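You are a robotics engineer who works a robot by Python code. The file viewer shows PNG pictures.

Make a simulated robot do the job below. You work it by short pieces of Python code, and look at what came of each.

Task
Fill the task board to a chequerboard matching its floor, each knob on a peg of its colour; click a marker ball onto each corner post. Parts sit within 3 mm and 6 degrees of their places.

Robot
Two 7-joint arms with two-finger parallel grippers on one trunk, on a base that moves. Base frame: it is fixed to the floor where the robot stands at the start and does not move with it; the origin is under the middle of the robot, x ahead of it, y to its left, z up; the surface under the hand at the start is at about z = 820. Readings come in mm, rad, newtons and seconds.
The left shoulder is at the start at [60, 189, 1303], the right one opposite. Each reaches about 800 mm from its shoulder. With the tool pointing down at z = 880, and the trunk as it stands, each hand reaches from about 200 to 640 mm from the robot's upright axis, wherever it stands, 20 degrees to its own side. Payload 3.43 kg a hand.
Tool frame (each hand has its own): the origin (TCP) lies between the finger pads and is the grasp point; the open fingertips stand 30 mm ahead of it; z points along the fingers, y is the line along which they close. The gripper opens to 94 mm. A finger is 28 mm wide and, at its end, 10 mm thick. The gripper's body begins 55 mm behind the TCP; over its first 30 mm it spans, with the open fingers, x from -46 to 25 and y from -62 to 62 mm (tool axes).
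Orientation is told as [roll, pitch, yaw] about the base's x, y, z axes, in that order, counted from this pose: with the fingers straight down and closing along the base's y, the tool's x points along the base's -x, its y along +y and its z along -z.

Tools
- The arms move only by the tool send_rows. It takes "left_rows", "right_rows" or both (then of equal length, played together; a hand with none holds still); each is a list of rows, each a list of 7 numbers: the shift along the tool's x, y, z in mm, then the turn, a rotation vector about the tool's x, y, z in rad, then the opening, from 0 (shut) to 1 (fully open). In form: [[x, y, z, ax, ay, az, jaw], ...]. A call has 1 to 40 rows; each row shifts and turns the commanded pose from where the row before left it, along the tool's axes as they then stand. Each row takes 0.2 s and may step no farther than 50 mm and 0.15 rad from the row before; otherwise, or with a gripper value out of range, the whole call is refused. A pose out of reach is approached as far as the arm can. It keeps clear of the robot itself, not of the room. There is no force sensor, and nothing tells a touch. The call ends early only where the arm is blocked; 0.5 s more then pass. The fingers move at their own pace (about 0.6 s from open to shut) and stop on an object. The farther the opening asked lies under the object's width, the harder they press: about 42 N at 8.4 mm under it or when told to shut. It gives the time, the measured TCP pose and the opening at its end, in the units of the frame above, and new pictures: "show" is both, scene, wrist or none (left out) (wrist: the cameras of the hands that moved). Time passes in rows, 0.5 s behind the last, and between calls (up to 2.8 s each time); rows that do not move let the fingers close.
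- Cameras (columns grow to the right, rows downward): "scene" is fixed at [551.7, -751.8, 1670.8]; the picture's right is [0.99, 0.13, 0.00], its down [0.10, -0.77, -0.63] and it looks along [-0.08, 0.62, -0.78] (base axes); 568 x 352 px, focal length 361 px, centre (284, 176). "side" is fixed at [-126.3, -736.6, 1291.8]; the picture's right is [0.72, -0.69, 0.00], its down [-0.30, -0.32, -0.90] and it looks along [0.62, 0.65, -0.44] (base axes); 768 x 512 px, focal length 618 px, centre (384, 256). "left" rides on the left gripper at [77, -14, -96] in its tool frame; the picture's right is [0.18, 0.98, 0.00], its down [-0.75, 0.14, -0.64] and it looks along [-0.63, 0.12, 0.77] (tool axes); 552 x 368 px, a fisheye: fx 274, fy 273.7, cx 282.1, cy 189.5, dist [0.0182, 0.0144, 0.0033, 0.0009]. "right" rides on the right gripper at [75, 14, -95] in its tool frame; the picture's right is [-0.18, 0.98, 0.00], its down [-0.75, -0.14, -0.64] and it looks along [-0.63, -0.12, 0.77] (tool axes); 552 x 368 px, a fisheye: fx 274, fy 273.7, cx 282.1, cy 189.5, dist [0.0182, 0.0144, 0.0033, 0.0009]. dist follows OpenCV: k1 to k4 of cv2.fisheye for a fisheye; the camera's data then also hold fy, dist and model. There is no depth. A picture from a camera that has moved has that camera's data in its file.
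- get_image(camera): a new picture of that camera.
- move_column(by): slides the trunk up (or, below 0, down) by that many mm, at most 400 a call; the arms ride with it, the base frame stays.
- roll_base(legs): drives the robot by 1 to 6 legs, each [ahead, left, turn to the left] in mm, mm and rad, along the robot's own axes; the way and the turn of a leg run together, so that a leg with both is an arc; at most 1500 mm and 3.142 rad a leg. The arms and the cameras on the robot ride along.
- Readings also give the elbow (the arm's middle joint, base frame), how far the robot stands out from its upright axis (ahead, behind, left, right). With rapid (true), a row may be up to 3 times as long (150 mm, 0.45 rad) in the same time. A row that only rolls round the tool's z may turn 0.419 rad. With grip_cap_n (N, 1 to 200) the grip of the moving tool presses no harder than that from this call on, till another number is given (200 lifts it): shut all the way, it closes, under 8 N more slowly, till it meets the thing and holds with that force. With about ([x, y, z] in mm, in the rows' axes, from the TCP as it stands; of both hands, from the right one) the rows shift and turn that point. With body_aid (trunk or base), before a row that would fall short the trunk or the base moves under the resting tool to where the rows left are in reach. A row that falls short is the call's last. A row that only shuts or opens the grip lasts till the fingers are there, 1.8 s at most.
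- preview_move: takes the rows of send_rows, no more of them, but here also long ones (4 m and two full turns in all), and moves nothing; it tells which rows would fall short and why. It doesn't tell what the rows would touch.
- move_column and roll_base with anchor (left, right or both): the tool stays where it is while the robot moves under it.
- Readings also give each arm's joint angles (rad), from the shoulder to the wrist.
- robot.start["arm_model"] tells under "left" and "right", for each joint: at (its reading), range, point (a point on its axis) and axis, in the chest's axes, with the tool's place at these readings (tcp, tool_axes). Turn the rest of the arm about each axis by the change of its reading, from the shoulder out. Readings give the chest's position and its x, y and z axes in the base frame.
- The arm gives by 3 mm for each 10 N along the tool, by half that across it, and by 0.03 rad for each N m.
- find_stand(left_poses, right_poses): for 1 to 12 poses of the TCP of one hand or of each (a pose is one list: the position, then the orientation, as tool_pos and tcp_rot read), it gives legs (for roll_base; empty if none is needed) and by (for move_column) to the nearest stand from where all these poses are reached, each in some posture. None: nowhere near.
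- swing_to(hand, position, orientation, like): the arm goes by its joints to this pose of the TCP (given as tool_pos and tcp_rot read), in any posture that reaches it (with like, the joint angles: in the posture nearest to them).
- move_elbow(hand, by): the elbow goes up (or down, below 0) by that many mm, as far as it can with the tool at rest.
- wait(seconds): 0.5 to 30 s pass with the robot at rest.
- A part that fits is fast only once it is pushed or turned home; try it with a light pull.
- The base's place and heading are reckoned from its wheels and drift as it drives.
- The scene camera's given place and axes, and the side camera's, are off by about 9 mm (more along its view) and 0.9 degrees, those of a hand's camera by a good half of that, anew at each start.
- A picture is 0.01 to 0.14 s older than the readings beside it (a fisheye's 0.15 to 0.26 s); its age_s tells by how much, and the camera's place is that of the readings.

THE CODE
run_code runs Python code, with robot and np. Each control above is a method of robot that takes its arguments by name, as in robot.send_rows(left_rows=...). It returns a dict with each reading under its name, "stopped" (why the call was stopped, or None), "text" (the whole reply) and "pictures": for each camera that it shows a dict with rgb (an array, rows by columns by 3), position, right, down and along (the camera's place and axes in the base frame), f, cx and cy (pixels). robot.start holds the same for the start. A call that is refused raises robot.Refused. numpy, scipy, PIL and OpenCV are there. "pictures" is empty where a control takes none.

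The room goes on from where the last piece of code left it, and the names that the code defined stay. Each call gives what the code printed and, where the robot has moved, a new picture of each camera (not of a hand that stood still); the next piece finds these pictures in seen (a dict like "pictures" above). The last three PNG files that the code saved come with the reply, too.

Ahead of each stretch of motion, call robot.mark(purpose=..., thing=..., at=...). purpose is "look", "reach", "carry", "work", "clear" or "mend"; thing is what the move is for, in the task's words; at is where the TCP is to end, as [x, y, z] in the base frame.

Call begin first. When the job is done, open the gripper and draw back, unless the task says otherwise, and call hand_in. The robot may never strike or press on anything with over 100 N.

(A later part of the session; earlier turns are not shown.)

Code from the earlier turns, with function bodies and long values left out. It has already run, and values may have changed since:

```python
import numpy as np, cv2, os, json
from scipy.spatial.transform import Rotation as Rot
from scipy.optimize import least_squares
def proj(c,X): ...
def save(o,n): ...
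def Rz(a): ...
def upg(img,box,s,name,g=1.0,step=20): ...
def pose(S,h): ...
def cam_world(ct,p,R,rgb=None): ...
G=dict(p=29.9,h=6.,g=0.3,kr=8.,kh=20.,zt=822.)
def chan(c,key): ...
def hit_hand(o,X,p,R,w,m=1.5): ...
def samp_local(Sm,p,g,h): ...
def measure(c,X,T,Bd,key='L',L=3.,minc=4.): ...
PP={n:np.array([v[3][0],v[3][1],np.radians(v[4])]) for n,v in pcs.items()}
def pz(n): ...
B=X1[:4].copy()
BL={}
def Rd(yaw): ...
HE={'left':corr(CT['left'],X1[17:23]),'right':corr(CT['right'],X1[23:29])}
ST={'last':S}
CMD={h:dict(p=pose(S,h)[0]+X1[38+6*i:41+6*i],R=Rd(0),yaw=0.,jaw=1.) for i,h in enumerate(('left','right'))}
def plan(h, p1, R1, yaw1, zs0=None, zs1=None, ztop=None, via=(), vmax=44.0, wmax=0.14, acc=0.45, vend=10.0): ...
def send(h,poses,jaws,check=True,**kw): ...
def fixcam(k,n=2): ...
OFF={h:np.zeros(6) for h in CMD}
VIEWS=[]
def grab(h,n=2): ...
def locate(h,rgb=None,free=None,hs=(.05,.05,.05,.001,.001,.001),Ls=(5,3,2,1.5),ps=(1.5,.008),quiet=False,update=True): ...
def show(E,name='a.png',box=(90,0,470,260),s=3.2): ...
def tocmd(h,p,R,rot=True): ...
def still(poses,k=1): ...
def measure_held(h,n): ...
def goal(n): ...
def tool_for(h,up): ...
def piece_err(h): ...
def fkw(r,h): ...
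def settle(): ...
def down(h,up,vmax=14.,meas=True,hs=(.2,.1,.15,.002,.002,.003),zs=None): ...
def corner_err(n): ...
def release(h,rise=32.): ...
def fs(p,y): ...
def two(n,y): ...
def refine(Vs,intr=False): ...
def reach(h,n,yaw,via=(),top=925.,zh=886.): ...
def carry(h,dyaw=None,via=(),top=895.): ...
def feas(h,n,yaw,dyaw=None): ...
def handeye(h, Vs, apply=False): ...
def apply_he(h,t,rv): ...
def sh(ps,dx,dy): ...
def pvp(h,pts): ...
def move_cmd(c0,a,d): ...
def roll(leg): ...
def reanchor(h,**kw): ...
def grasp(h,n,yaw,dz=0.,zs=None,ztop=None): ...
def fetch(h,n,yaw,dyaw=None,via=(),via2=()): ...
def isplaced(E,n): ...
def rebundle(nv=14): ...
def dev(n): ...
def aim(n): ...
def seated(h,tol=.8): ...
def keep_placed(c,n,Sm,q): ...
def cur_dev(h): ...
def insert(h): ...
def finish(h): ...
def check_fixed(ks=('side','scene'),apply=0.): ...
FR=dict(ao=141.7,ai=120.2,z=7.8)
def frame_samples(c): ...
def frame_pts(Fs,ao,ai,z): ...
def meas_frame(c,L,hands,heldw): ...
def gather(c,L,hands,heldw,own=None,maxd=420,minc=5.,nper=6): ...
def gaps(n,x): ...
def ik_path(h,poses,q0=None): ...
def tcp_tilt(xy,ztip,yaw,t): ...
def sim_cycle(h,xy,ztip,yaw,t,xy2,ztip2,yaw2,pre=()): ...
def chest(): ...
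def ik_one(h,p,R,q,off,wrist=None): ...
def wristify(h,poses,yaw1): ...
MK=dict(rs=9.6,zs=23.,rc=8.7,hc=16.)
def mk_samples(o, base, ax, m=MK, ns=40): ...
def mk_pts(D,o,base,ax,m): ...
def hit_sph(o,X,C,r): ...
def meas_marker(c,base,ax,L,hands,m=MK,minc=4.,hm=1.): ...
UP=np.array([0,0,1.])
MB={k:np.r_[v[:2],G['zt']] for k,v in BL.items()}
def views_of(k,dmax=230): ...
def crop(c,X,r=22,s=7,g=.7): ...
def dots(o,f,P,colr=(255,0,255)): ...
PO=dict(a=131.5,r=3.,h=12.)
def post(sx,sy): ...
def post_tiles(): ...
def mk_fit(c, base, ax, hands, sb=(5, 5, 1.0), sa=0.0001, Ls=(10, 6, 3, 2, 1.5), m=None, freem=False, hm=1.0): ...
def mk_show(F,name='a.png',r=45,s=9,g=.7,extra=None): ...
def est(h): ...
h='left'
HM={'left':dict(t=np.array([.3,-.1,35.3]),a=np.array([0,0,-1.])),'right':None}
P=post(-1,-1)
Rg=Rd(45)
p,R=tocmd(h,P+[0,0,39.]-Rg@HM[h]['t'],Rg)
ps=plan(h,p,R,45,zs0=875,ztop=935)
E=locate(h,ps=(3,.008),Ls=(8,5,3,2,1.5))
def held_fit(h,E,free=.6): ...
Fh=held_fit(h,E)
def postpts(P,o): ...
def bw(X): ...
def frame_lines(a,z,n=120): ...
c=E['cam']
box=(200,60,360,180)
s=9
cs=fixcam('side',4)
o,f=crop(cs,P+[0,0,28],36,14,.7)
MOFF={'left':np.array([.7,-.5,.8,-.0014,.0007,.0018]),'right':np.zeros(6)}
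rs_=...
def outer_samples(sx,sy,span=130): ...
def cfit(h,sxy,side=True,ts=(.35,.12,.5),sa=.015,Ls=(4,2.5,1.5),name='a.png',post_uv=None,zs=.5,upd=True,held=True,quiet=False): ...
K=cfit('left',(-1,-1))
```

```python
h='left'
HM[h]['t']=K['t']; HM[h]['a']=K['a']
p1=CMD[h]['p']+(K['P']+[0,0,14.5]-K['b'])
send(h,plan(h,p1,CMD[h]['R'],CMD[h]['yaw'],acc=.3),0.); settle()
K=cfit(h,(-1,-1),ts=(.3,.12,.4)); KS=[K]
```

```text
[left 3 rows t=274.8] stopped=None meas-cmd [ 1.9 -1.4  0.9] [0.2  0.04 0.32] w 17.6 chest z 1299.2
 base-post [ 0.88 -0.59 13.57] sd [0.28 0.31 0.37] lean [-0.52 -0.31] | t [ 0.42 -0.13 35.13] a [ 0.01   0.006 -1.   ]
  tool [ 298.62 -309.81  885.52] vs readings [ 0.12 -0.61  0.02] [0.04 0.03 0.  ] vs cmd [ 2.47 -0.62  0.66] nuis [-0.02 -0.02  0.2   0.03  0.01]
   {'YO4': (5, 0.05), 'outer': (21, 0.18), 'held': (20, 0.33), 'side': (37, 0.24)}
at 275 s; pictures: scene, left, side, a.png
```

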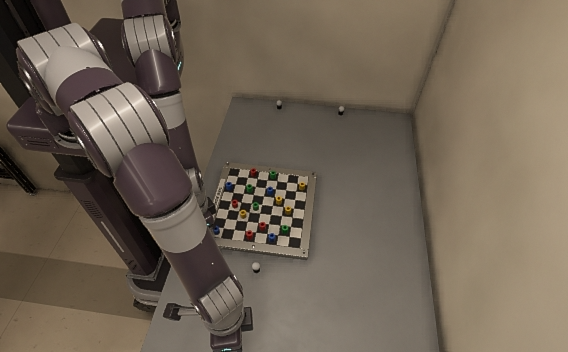

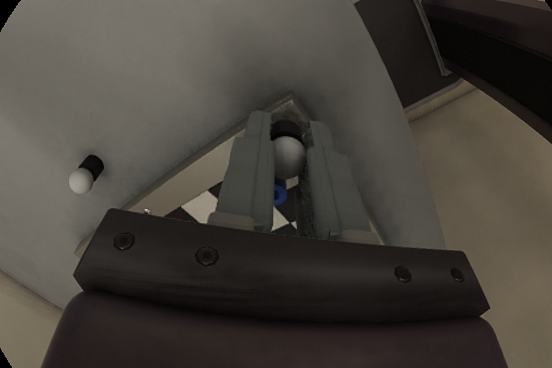

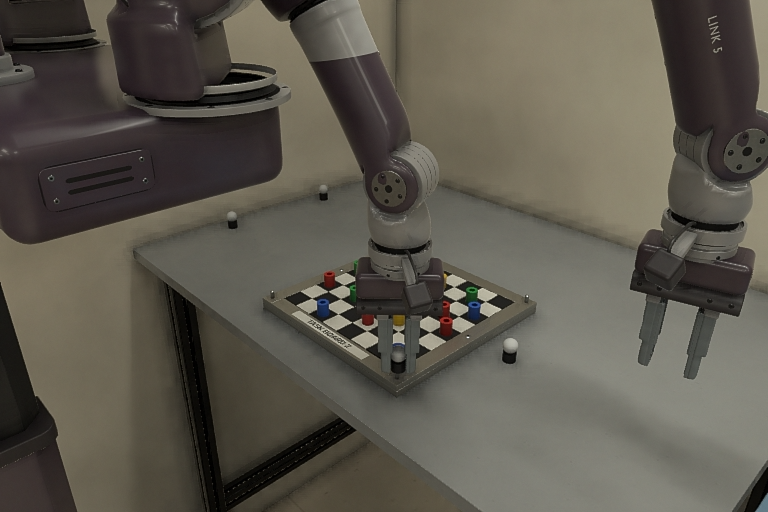

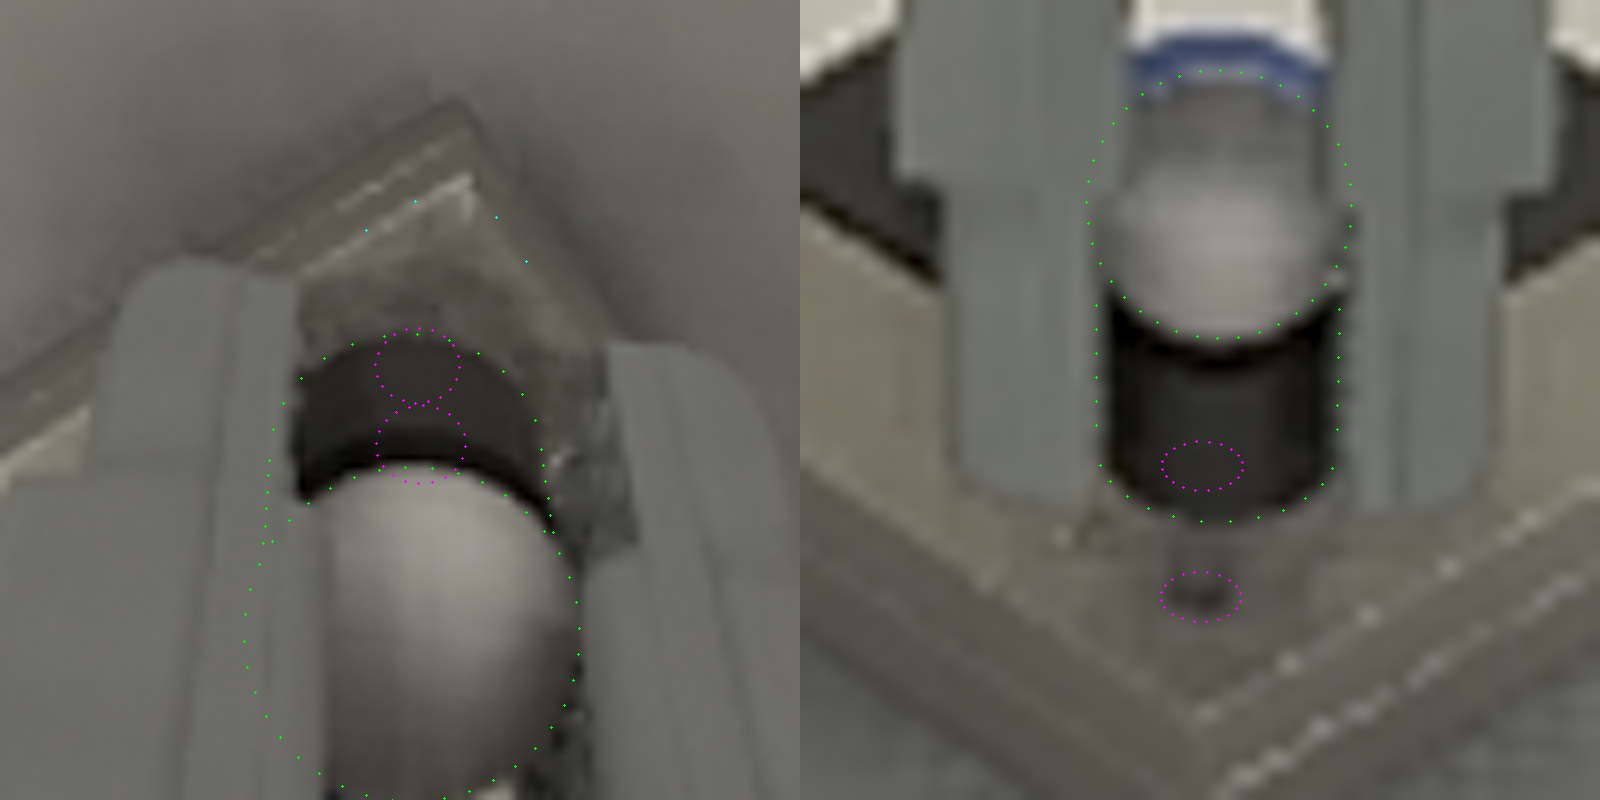

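```python
h='left'
HM[h]['t']=K['t']; HM[h]['a']=K['a']
robot.mark(purpose='work',thing='marker ball onto the corner post',at=[float(v) for v in K['P']+[0,0,35.]])
c0=CMD[h]['p'].copy(); R=CMD[h]['R']; d=np.array([-1.0,.72,0])
z0=K['b'][2]-K['P'][2]
ps=[(c0+d,R),(c0+d+[0,0,-1.5],R),(c0+d+[0,0,-4.5],R),(c0+d+[0,0,-8.],R)]
send(h,ps,0.); settle()
K=cfit(h,(-1,-1),ts=(.4,.15,1.),sa=.03); KS.append(K)
```

```text
[left 4 rows t=276.3] stopped=None meas-cmd [ 1.2 -0.9 -1.1] [0.28 0.12 0.32] w 17.6 chest z 1299.2
 base-post [0.3  0.3  5.83] sd [0.39 0.37 0.47] lean [-0.28 -0.01] | t [ 0.73 -0.19 34.73] a [ 0.003  0.006 -1.   ]
  tool [ 298.21 -308.63  877.39] vs readings [1.21 1.17 0.69] [ 0.01  0.02 -0.02] vs cmd [ 3.06 -0.16  0.53] nuis [ 0.01  0.01  0.11 -0.07 -0.04]
   {'outer': (19, 0.15), 'held': (19, 0.42), 'side': (36, 0.54)}
at 277 s; pictures: scene, left, side, a.png
```

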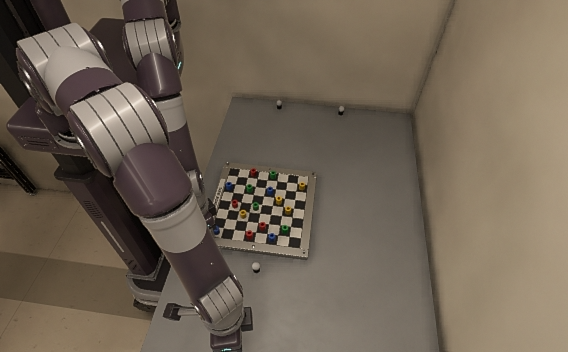

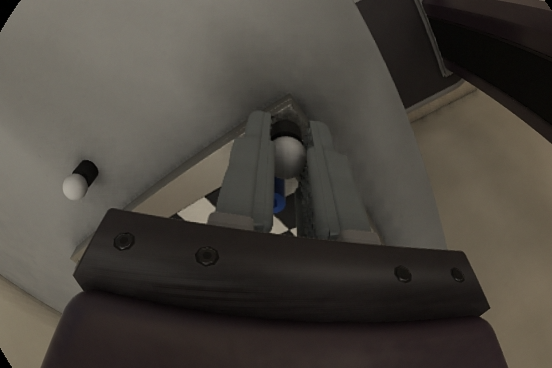

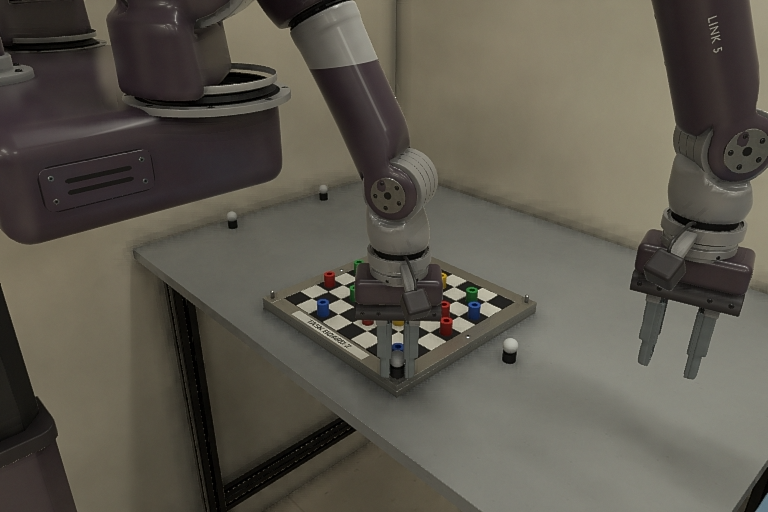

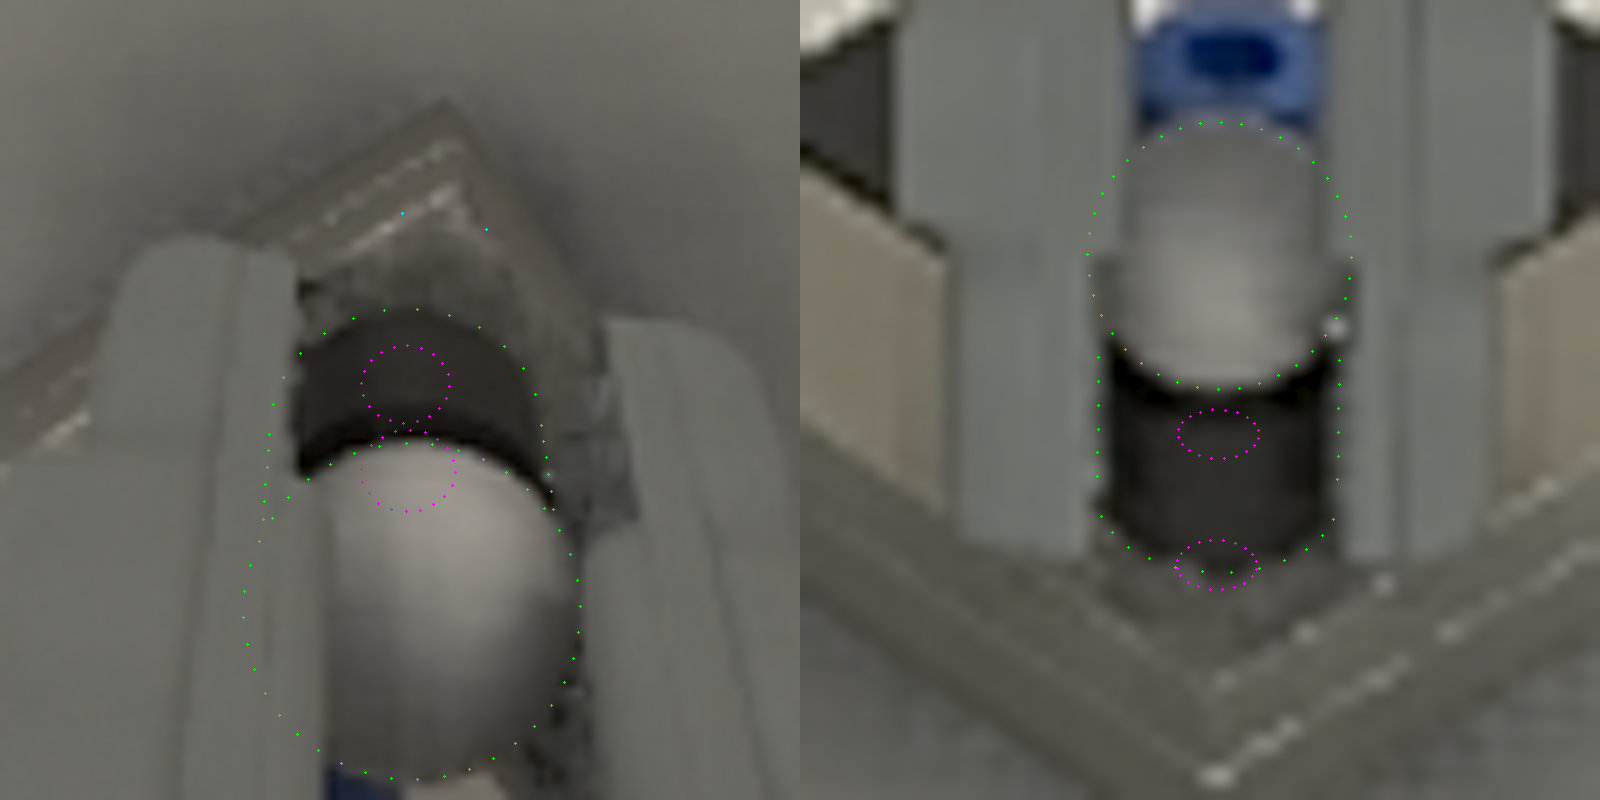

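```python
h='left'
c0=CMD[h]['p'].copy(); R=CMD[h]['R']
ps=[(c0+[0,0,-z],R) for z in (3.5,7,9.5,11.8)]
send(h,ps,0.); settle()
K=cfit(h,(-1,-1),ts=(.4,.15,1.),sa=.03,zs=1.5,upd=False); KS.append(K)
print(pose(ST['last'],h)[0],CMD[h]['p'])
```

```text
[left 4 rows t=277.8] stopped=None meas-cmd [ 1.1 -0.8  6.9] [ 0.12 -0.04  0.32] w 17.6 chest z 1301.8
 base-post [-0.12 -0.23  0.78] sd [0.51 0.42 0.57] lean [-0.22  0.5 ] | t [ 0.39 -0.12 35.56] a [-0.004  0.009 -1.   ]
  tool [ 297.5  -309.38  873.16] vs readings [0.6  0.42 0.46] [-0.01  0.04 -0.06] vs cmd [ 2.36 -0.92  8.1 ] nuis [-0.07  0.09  0.02  0.01  0.  ]
   {'outer': (16, 0.13), 'held': (20, 0.3), 'side': (36, 0.9)}
[ 296.2 -309.3  871.9] [ 295.145 -308.463  865.056]
at 278 s; pictures: scene, left, side, a.png
```

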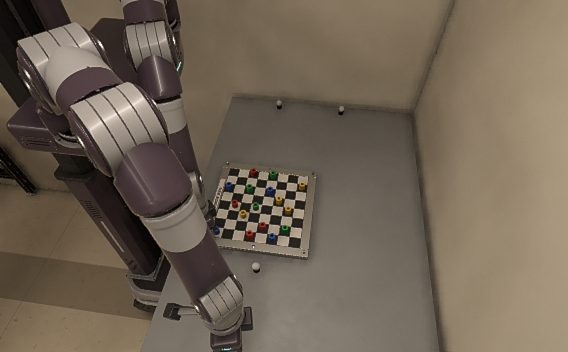

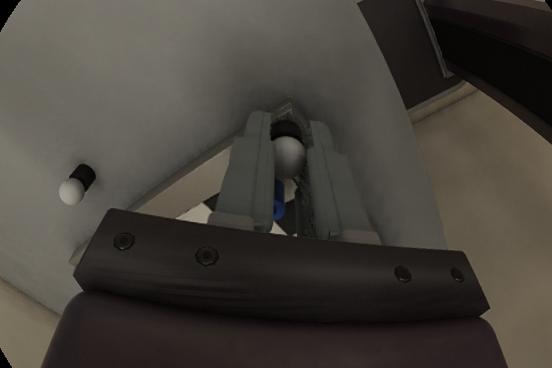

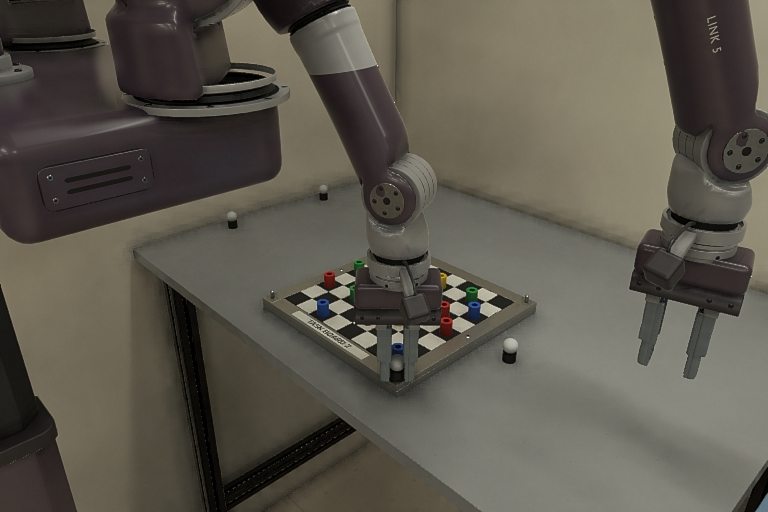

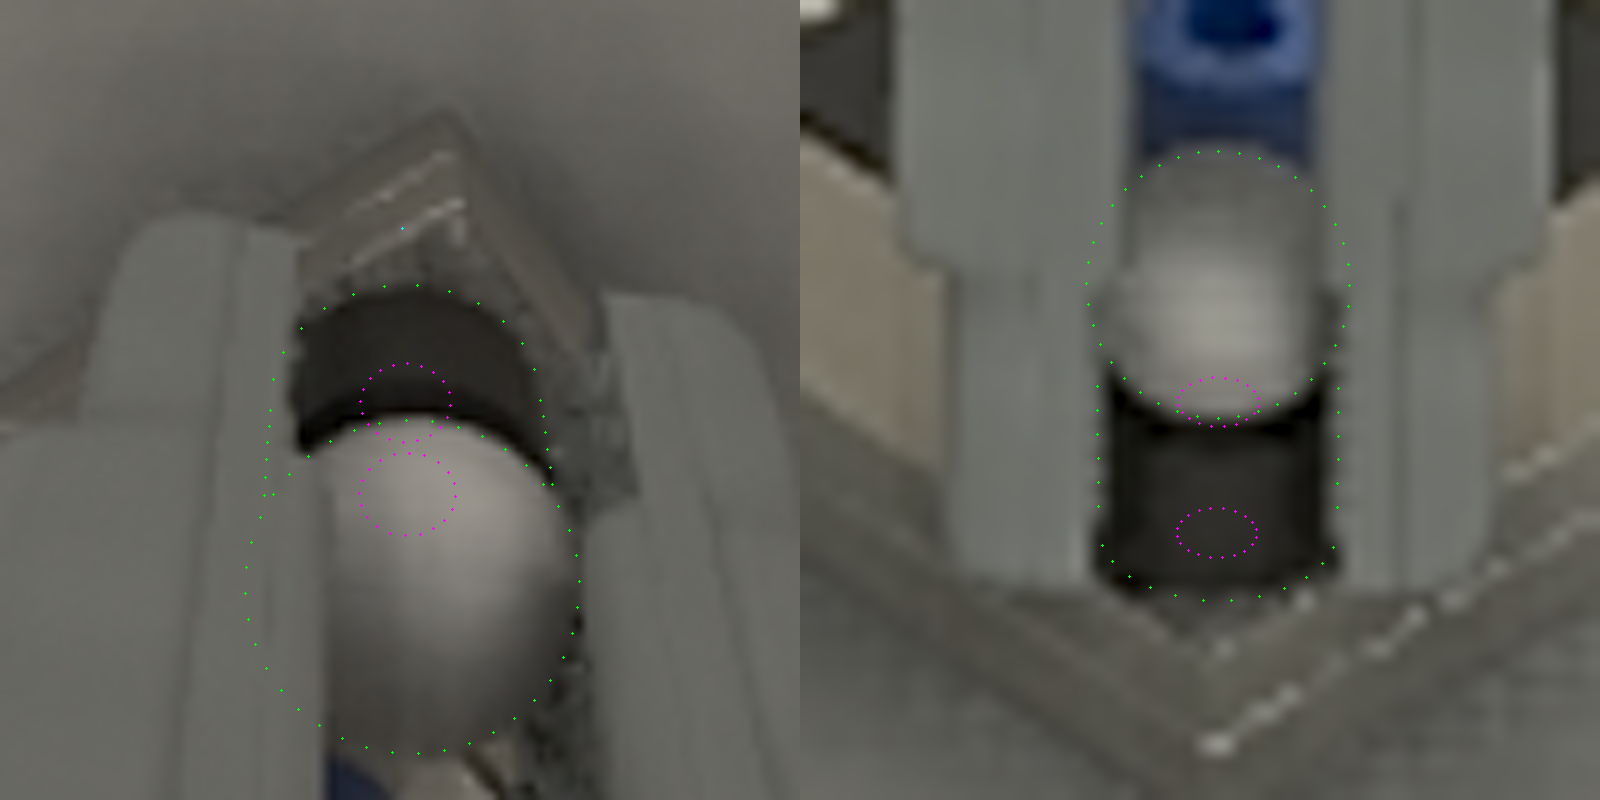

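```python
h='left'
c0=CMD[h]['p'].copy(); R=CMD[h]['R']
send(h,[(c0+[0,0,-2],R),(c0+[0,0,-3.5],R)],0.); settle()
K=cfit(h,(-1,-1),ts=(.4,.15,1.),sa=.03,zs=1.5,upd=False); KS.append(K)
print(pose(ST['last'],h)[0],CMD[h]['p'])
def shift(c0,c1,X,r=12,ro=None):
    u=proj(c0,X); x,y=int(u[0]),int(u[1]); ro=ro or r
    a=cv2.GaussianBlur(np.asarray(c0['rgb'],np.float32).mean(2),(0,0),.7)[y-ro:y+ro,x-r:x+r]; b=cv2.GaussianBlur(np.asarray(c1['rgb'],np.float32).mean(2),(0,0),.7)[y-ro-6:y+ro+6,x-r-6:x+r+6]
    W=np.array([[1,0,6],[0,1,6]],np.float32)
    cc_,W=cv2.findTransformECC(a,b,W,cv2.MOTION_TRANSLATION,(3,100,1e-6),None,1); return (W[:,2]-6).round(2),round(cc_,3)
P=K['P']
print('side: ball',shift(KS[-2]['cs'],K['cs'],P+[0,0,14],6,8),'hand',shift(KS[-2]['cs'],K['cs'],P+[-20,-20,100],25,12))
print('hand cam: ball',shift(KS[-2]['c'],K['c'],P+[0,0,10],10,16),'b4',shift(KS[-2]['c'],K['c'],MB['b4']+[0,0,14],20))
```

```text
[left 2 rows t=278.9] stopped=None meas-cmd [ 1.1 -0.8 10.3] [ 0.12 -0.12  0.44] w 17.6 chest z 1300.8
 base-post [-0.12 -0.24  0.8 ] sd [0.51 0.43 0.58] lean [-0.26  0.32] | t [ 0.42 -0.05 35.3 ] a [-0.002  0.007 -1.   ]
  tool [ 297.57 -309.43  872.91] vs readings [0.67 0.37 0.21] [-0.01  0.04 -0.05] vs cmd [ 2.43 -0.96 11.36] nuis [-0.08  0.09  0.03  0.01 -0.02]
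   {'outer': (16, 0.09), 'held': (20, 0.23), 'side': (36, 0.92)}
[ 296.2 -309.3  871.9] [ 295.145 -308.463  861.556]
side: ball (array([0.03, 0.01], dtype=float32), 1.0) hand (array([-0.01,  0.03], dtype=float32), 0.998)
hand cam: ball (array([-0.01,  0.11], dtype=float32), 1.0) b4 (array([0.3 , 0.03], dtype=float32), 1.0)
at 279 s; pictures: scene, side, a.png
```

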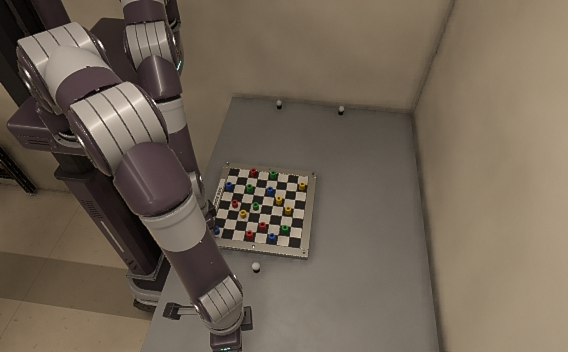

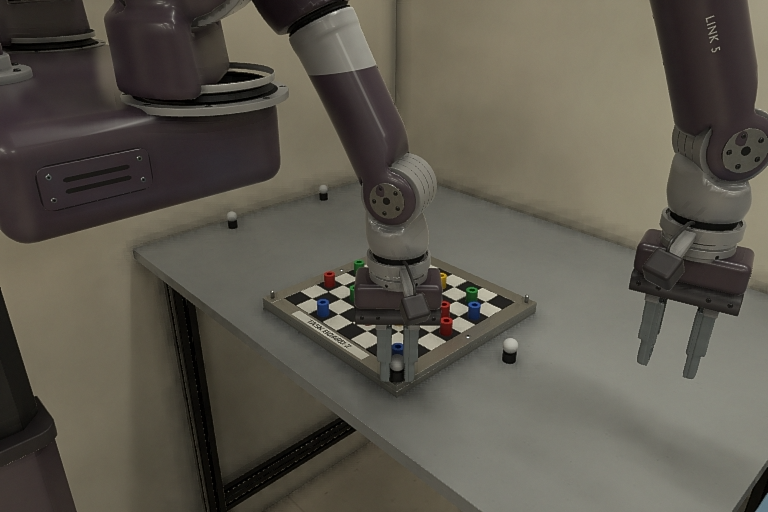

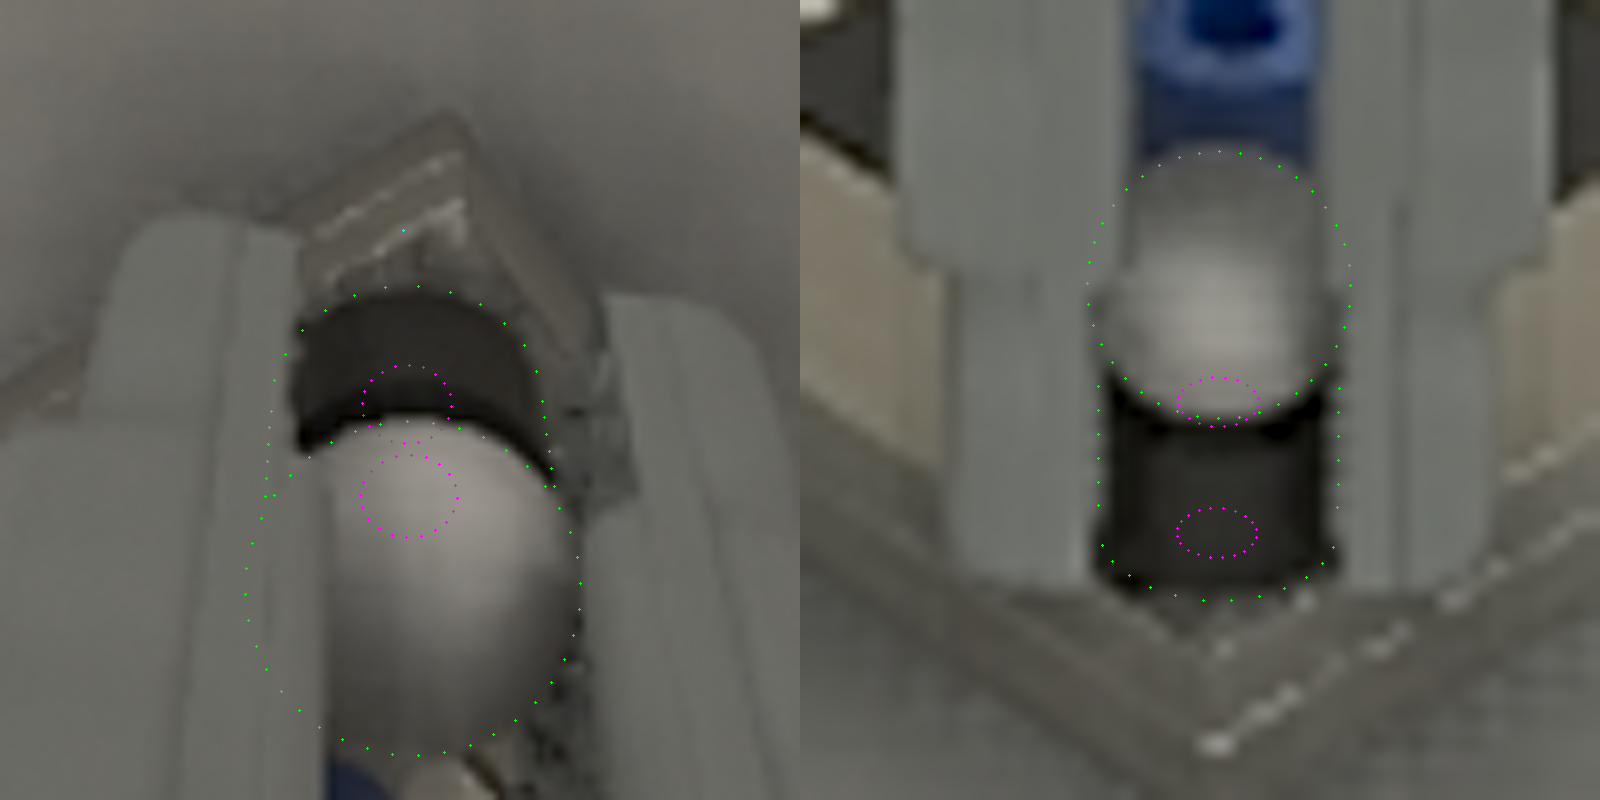

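```python
h='left'
robot.mark(purpose='work',thing='marker ball (light pull to check the click)',at=[float(v) for v in P+[0,0,37.]])
c0=CMD[h]['p'].copy(); R=CMD[h]['R']
send(h,[(c0+[0,0,z],R) for z in(5,9.5,11.8,12.9)],0.); settle()
K=cfit(h,(-1,-1),ts=(.4,.15,1.),sa=.03,zs=1.5,upd=False); KS.append(K)
print(pose(ST['last'],h)[0],CMD[h]['p'])
print('side: ball',shift(KS[-2]['cs'],K['cs'],P+[0,0,14],6,8),'hand',shift(KS[-2]['cs'],K['cs'],P+[-20,-20,100],25,12))
print('hand cam: ball',shift(KS[-2]['c'],K['c'],P+[0,0,10],10,16),'b4',shift(KS[-2]['c'],K['c'],MB['b4']+[0,0,14],20))
```

```text
[left 4 rows t=280.6] stopped=None meas-cmd [ 1.7 -0.4  0.3] [ 0.12 -0.12  0.44] w 17.6 chest z 1300.8
 base-post [-0.32  0.13  4.29] sd [0.5  0.42 0.56] lean [-0.54  0.87] | t [ 0.34 -0.24 35.62] a [-0.005  0.015 -1.   ]
  tool [ 297.13 -308.94  876.73] vs readings [-0.27  0.46  1.03] [-0.    0.04 -0.08] vs cmd [ 1.99 -0.47  2.28] nuis [ 0.03  0.05 -0.02 -0.02 -0.06]
   {'outer': (18, 0.08), 'held': (20, 0.27), 'side': (37, 0.38)}
[ 296.7 -308.9  874.9] [ 295.145 -308.463  874.456]
side: ball (array([-0.36, -2.33], dtype=float32), 0.993) hand (array([-0.63, -1.17], dtype=float32), 0.862)
hand cam: ball (array([-0.06, -0.01], dtype=float32), 1.0) b4 (array([ 1.8 , -3.08], dtype=float32), 0.998)
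at 281 s; pictures: scene, left, side, a.png
```

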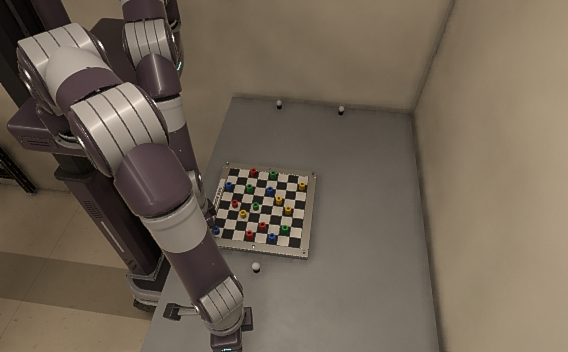

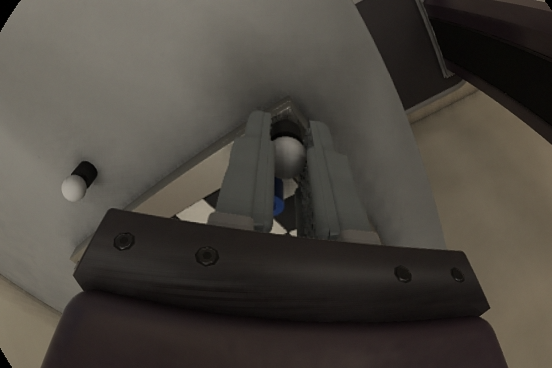

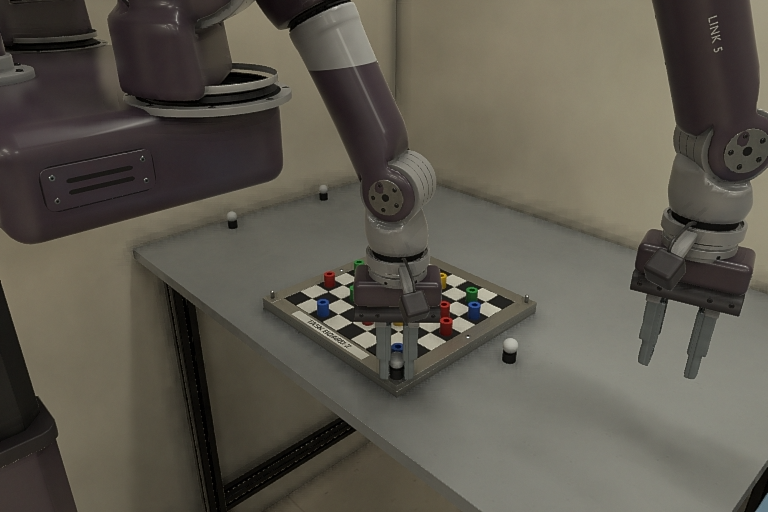

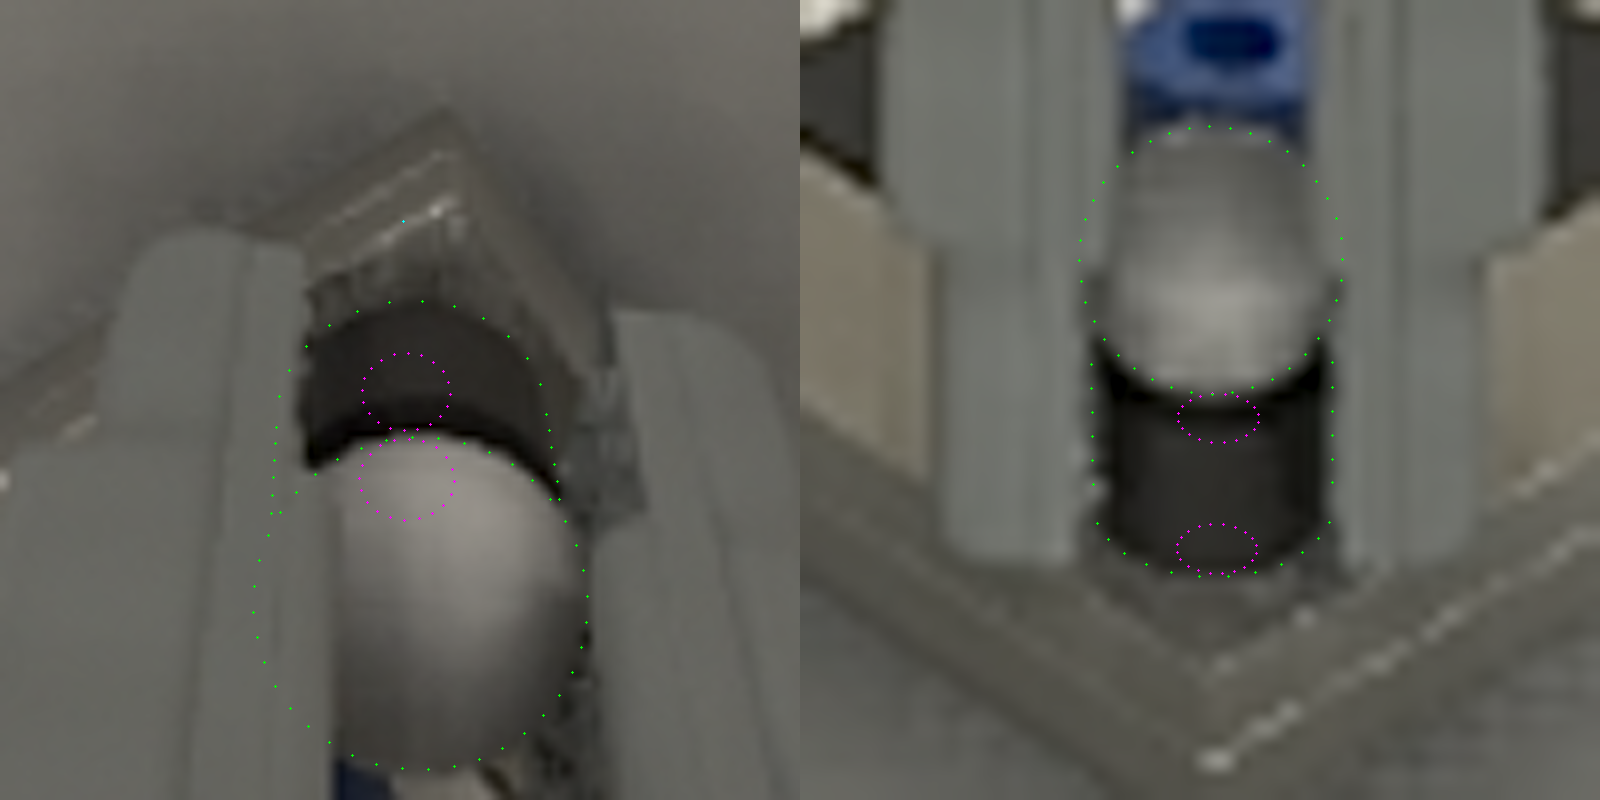

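```python
h='left'
robot.mark(purpose='work',thing='marker ball (lift clear to press it home again)',at=[float(v) for v in P+[0,0,51.]])
c0=CMD[h]['p'].copy(); R=CMD[h]['R']
send(h,[(c0+[.25,-.15,z],R) for z in(4,9,12)],0.); settle()
K=cfit(h,(-1,-1),ts=(.3,.12,.4)); KS.append(K)
```

```text
[left 3 rows t=282.6] stopped=None meas-cmd [1.5 2.7 0.5] [ 0.28 -0.04  0.44] w 17.6 chest z 1301.5
 base-post [ 0.15  1.39 15.92] sd [0.3  0.31 0.38] lean [-0.76 -0.37] | t [ 0.38 -0.13 34.94] a [ 0.013  0.008 -1.   ]
  tool [ 297.82 -307.85  887.68] vs readings [ 0.12 -1.35 -0.02] [-0.03  0.06 -0.09] vs cmd [2.43 0.76 1.23] nuis [ 0.03 -0.02  0.1  -0.03 -0.03]
   {'YO4': (5, 0.31), 'outer': (21, 0.14), 'held': (18, 0.25), 'side': (37, 0.28)}
at 283 s; pictures: scene, left, side, a.png
```

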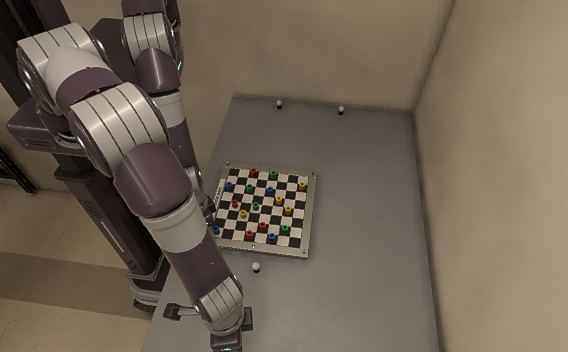

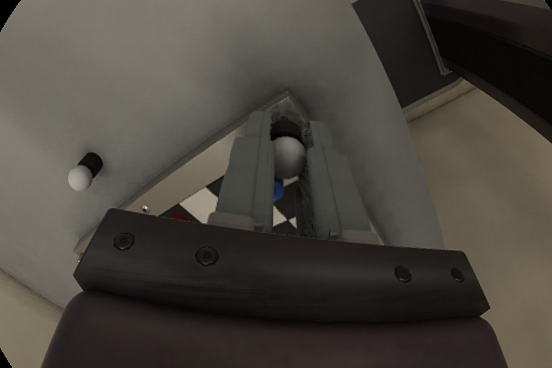

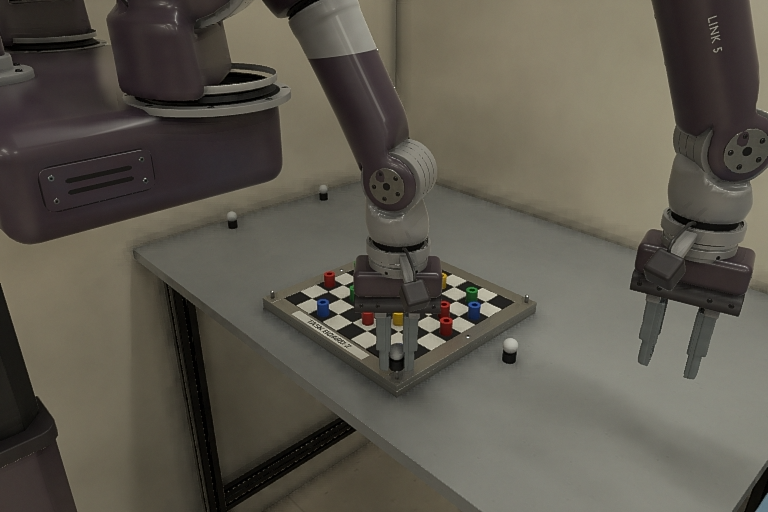

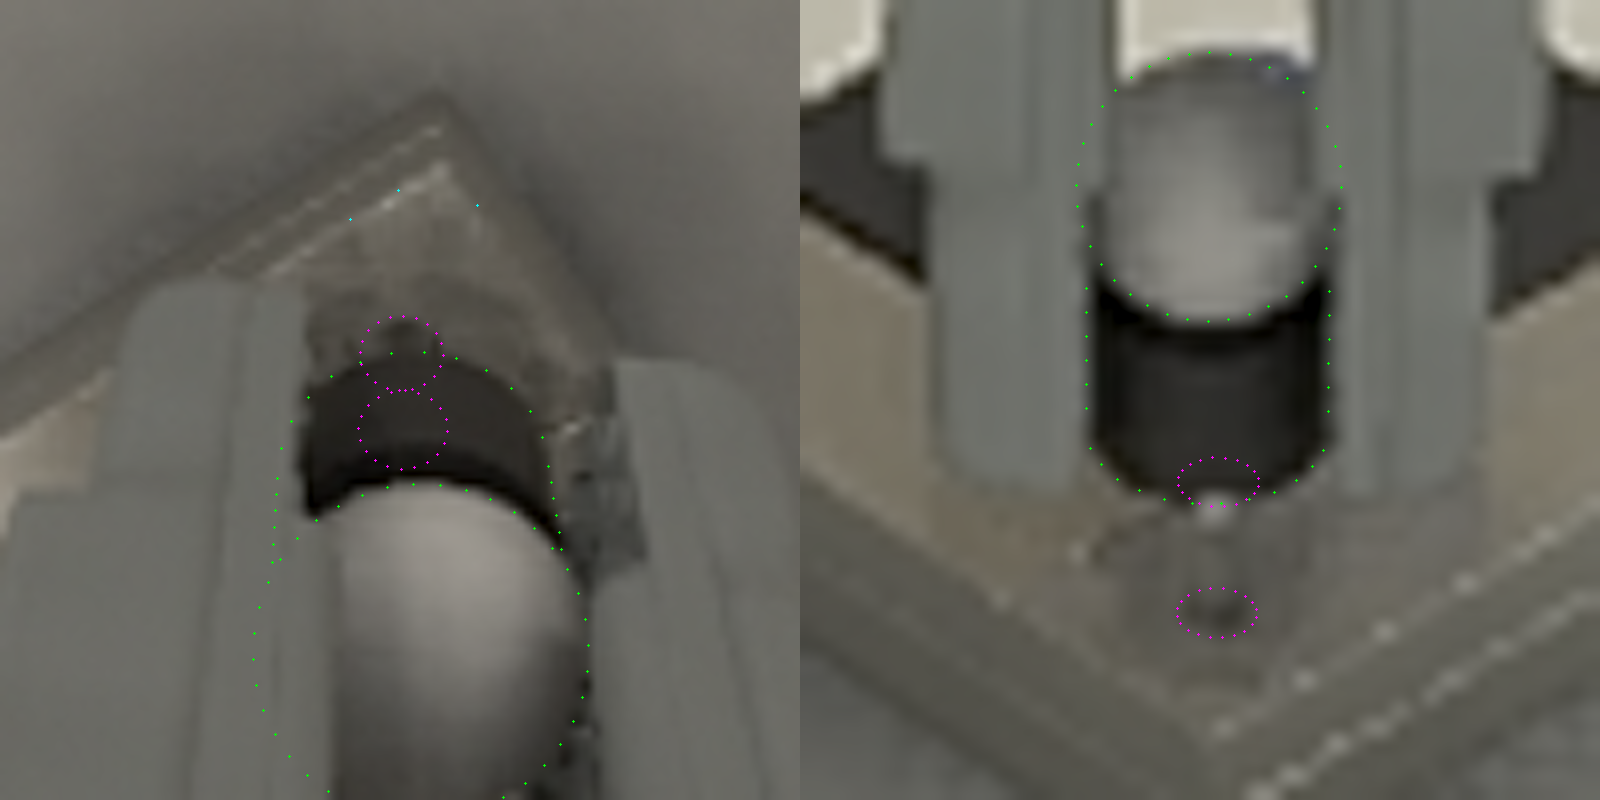

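```python
h='left'
robot.mark(purpose='work',thing='marker ball onto the corner post',at=[float(v) for v in P+[0,0,35.]])
c0=CMD[h]['p'].copy(); R=CMD[h]['R']; xy=np.array([295.15,-309.3])
send(h,[(np.r_[xy,c0[2]-z],R) for z in(1,3,6,10,14,18,21.5,24)],0.); settle()
K=cfit(h,(-1,-1),ts=(.4,.15,1.),sa=.03,zs=1.5,upd=False); KS.append(K)
print(pose(ST['last'],h)[0],CMD[h]['p'])
print('side: ball vs first press',shift(KS[3]['cs'],K['cs'],P+[0,0,14],6,8))
print('hand cam: ball',shift(KS[3]['c'],K['c'],P+[0,0,10],10,16),'b4',shift(KS[3]['c'],K['c'],MB['b4']+[0,0,14],20))
print('px per mm z',proj(K['cs'],P+[0,0,15])-proj(K['cs'],P+[0,0,14]))
```

```text
[left 8 rows t=285.0] stopped=None meas-cmd [ 1.7 -0.1  8.4] [ 0.36 -0.12  0.44] w 17.6 chest z 1301.3
 base-post [ 0.14 -0.09  0.57] sd [0.51 0.43 0.58] lean [-0.27 -0.02] | t [ 0.48 -0.   35.09] a [-0.     0.006 -1.   ]
  tool [ 297.91 -309.42  872.48] vs readings [0.41 0.48 0.78] [-0.01  0.03 -0.05] vs cmd [ 2.76 -0.12 10.03] nuis [-0.05  0.07  0.01 -0.   -0.05]
   {'outer': (16, 0.09), 'held': (19, 0.38), 'side': (36, 0.79)}
[ 296.8 -309.4  870.9] [ 295.15  -309.3    862.456]
side: ball vs first press (array([0.07, 0.02], dtype=float32), 1.0)
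hand cam: ball (array([0.09, 0.06], dtype=float32), 1.0) b4 (array([-0.38,  0.31], dtype=float32), 0.999)
px per mm z [ 0.009 -0.689]
at 285 s; pictures: scene, left, side, a.png
```

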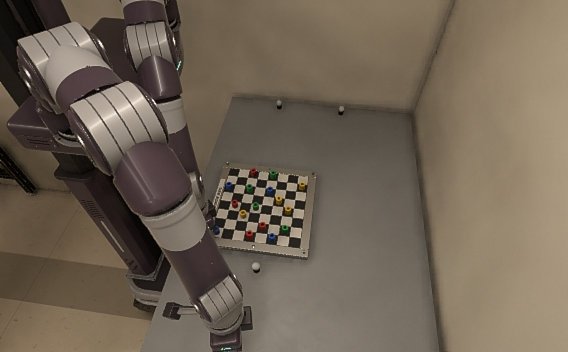

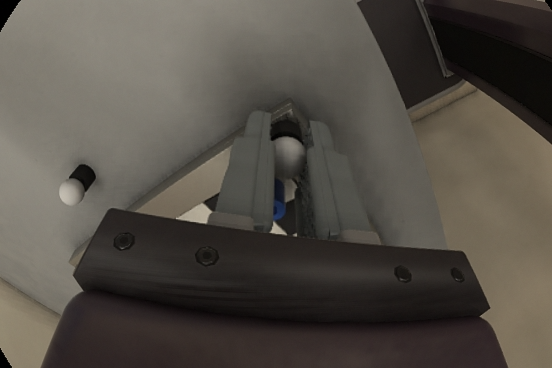

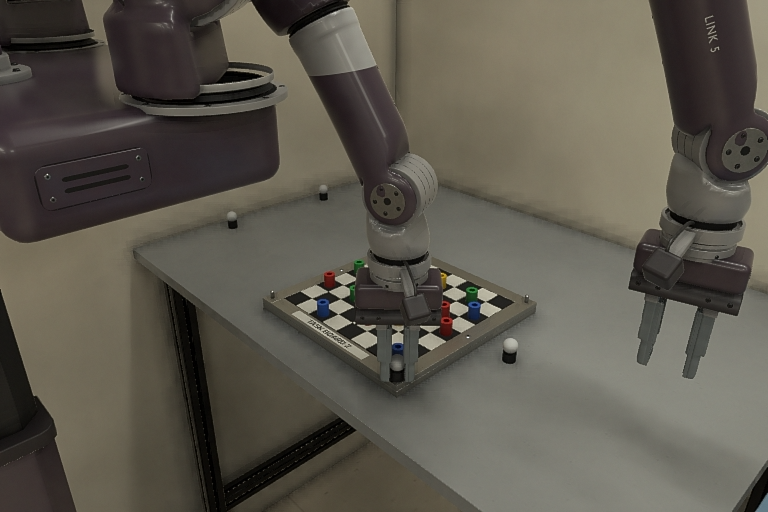

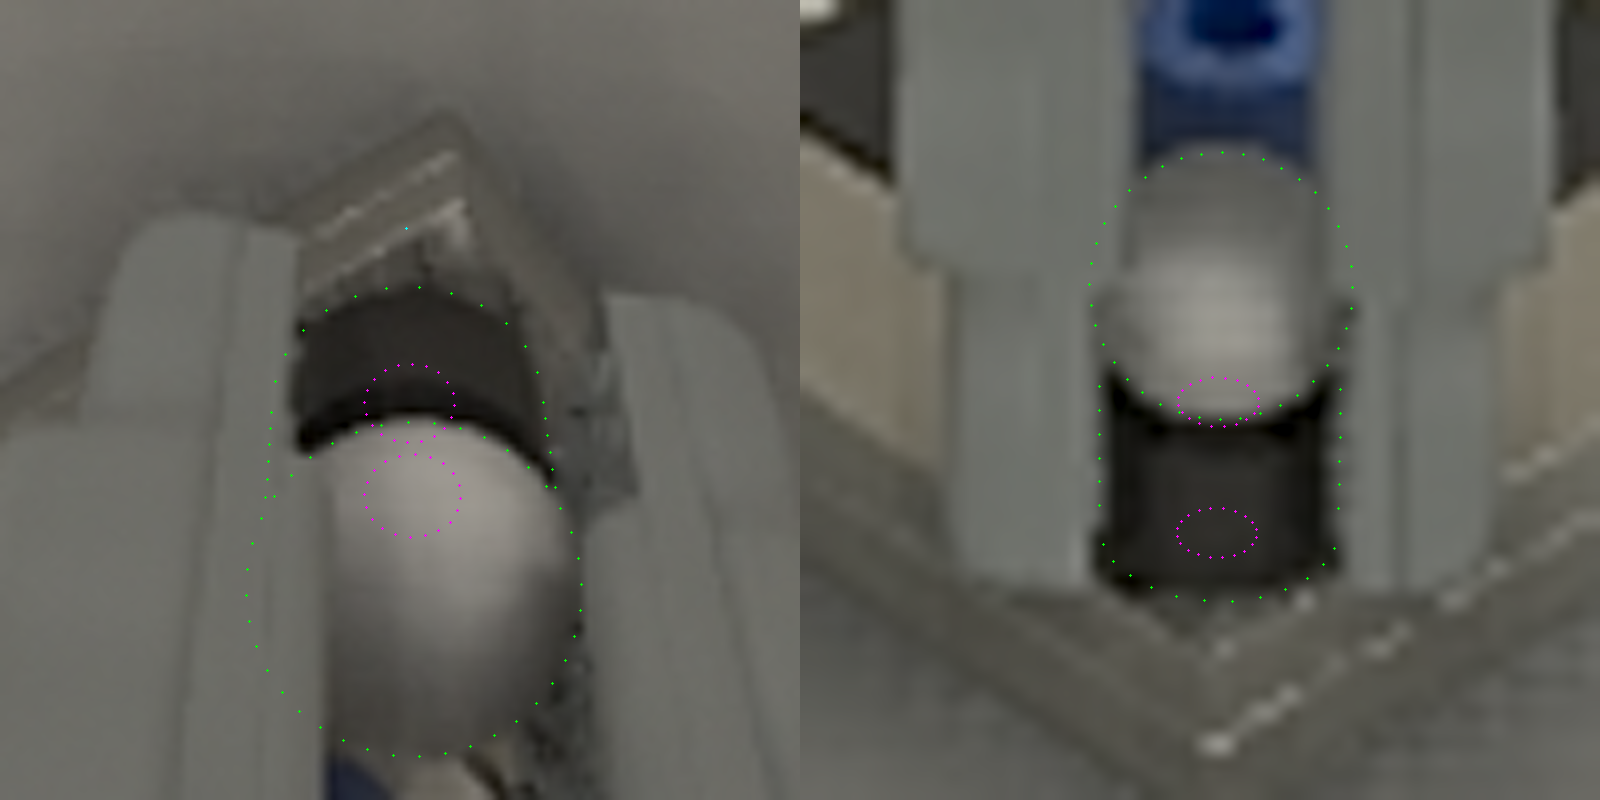

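```python
h='left'
robot.mark(purpose='work',thing='marker ball (light pull to check the click)',at=[float(v) for v in P+[0,0,41.]])
c0=CMD[h]['p'].copy(); R=CMD[h]['R']
send(h,[(c0+[0,0,z],R) for z in(4,6.7)],0.)
send(h,[(c0+[0,0,z],R) for z in(6.7,7.5,9.5,12,14)],0.,grip_cap_n=2); settle()
cs=fixcam('side',4); rgb=grab(h,3); ch=dict(K['c']); ch['rgb']=rgb
print(pose(ST['last'],h)[0],CMD[h]['p'],ST['last'][h+'_grip_width'])
print('side: ball',shift(K['cs'],cs,P+[0,0,14],5,8))
o1,f1=crop(K['cs'],P+[0,0,15],25,14); o2,f2=crop(cs,P+[0,0,15],25,14)
for o,f in((o1,f1),(o2,f2)): dots(o,f,mk_pts(mk_samples(0,0,0),cs['position'],P,UP,MK)[0],(0,255,0))
save(np.hstack([o1,o2]),'a.png')
save(np.hstack([crop(K['c'],P+[0,0,10],50,7)[0],crop(ch,P+[0,0,10],50,7)[0]]),'b.png')
```

```text
[left 2 rows t=286.0] stopped=None meas-cmd [ 1.7 -0.1  1.7] [ 0.36 -0.12  0.44] w 17.6 chest z 1300.7
[left 5 rows t=287.3] stopped=None meas-cmd [ 2.9 -1.   0.7] [0.36 0.2  0.38] w 19.3 chest z 1301.1
[ 298.1 -310.6  877.1] [ 295.15  -309.3    876.456] 19.3
side: ball (array([ 0.8 , -2.56], dtype=float32), 0.992)
at 288 s; pictures: scene, left, side, a.png, b.png
```

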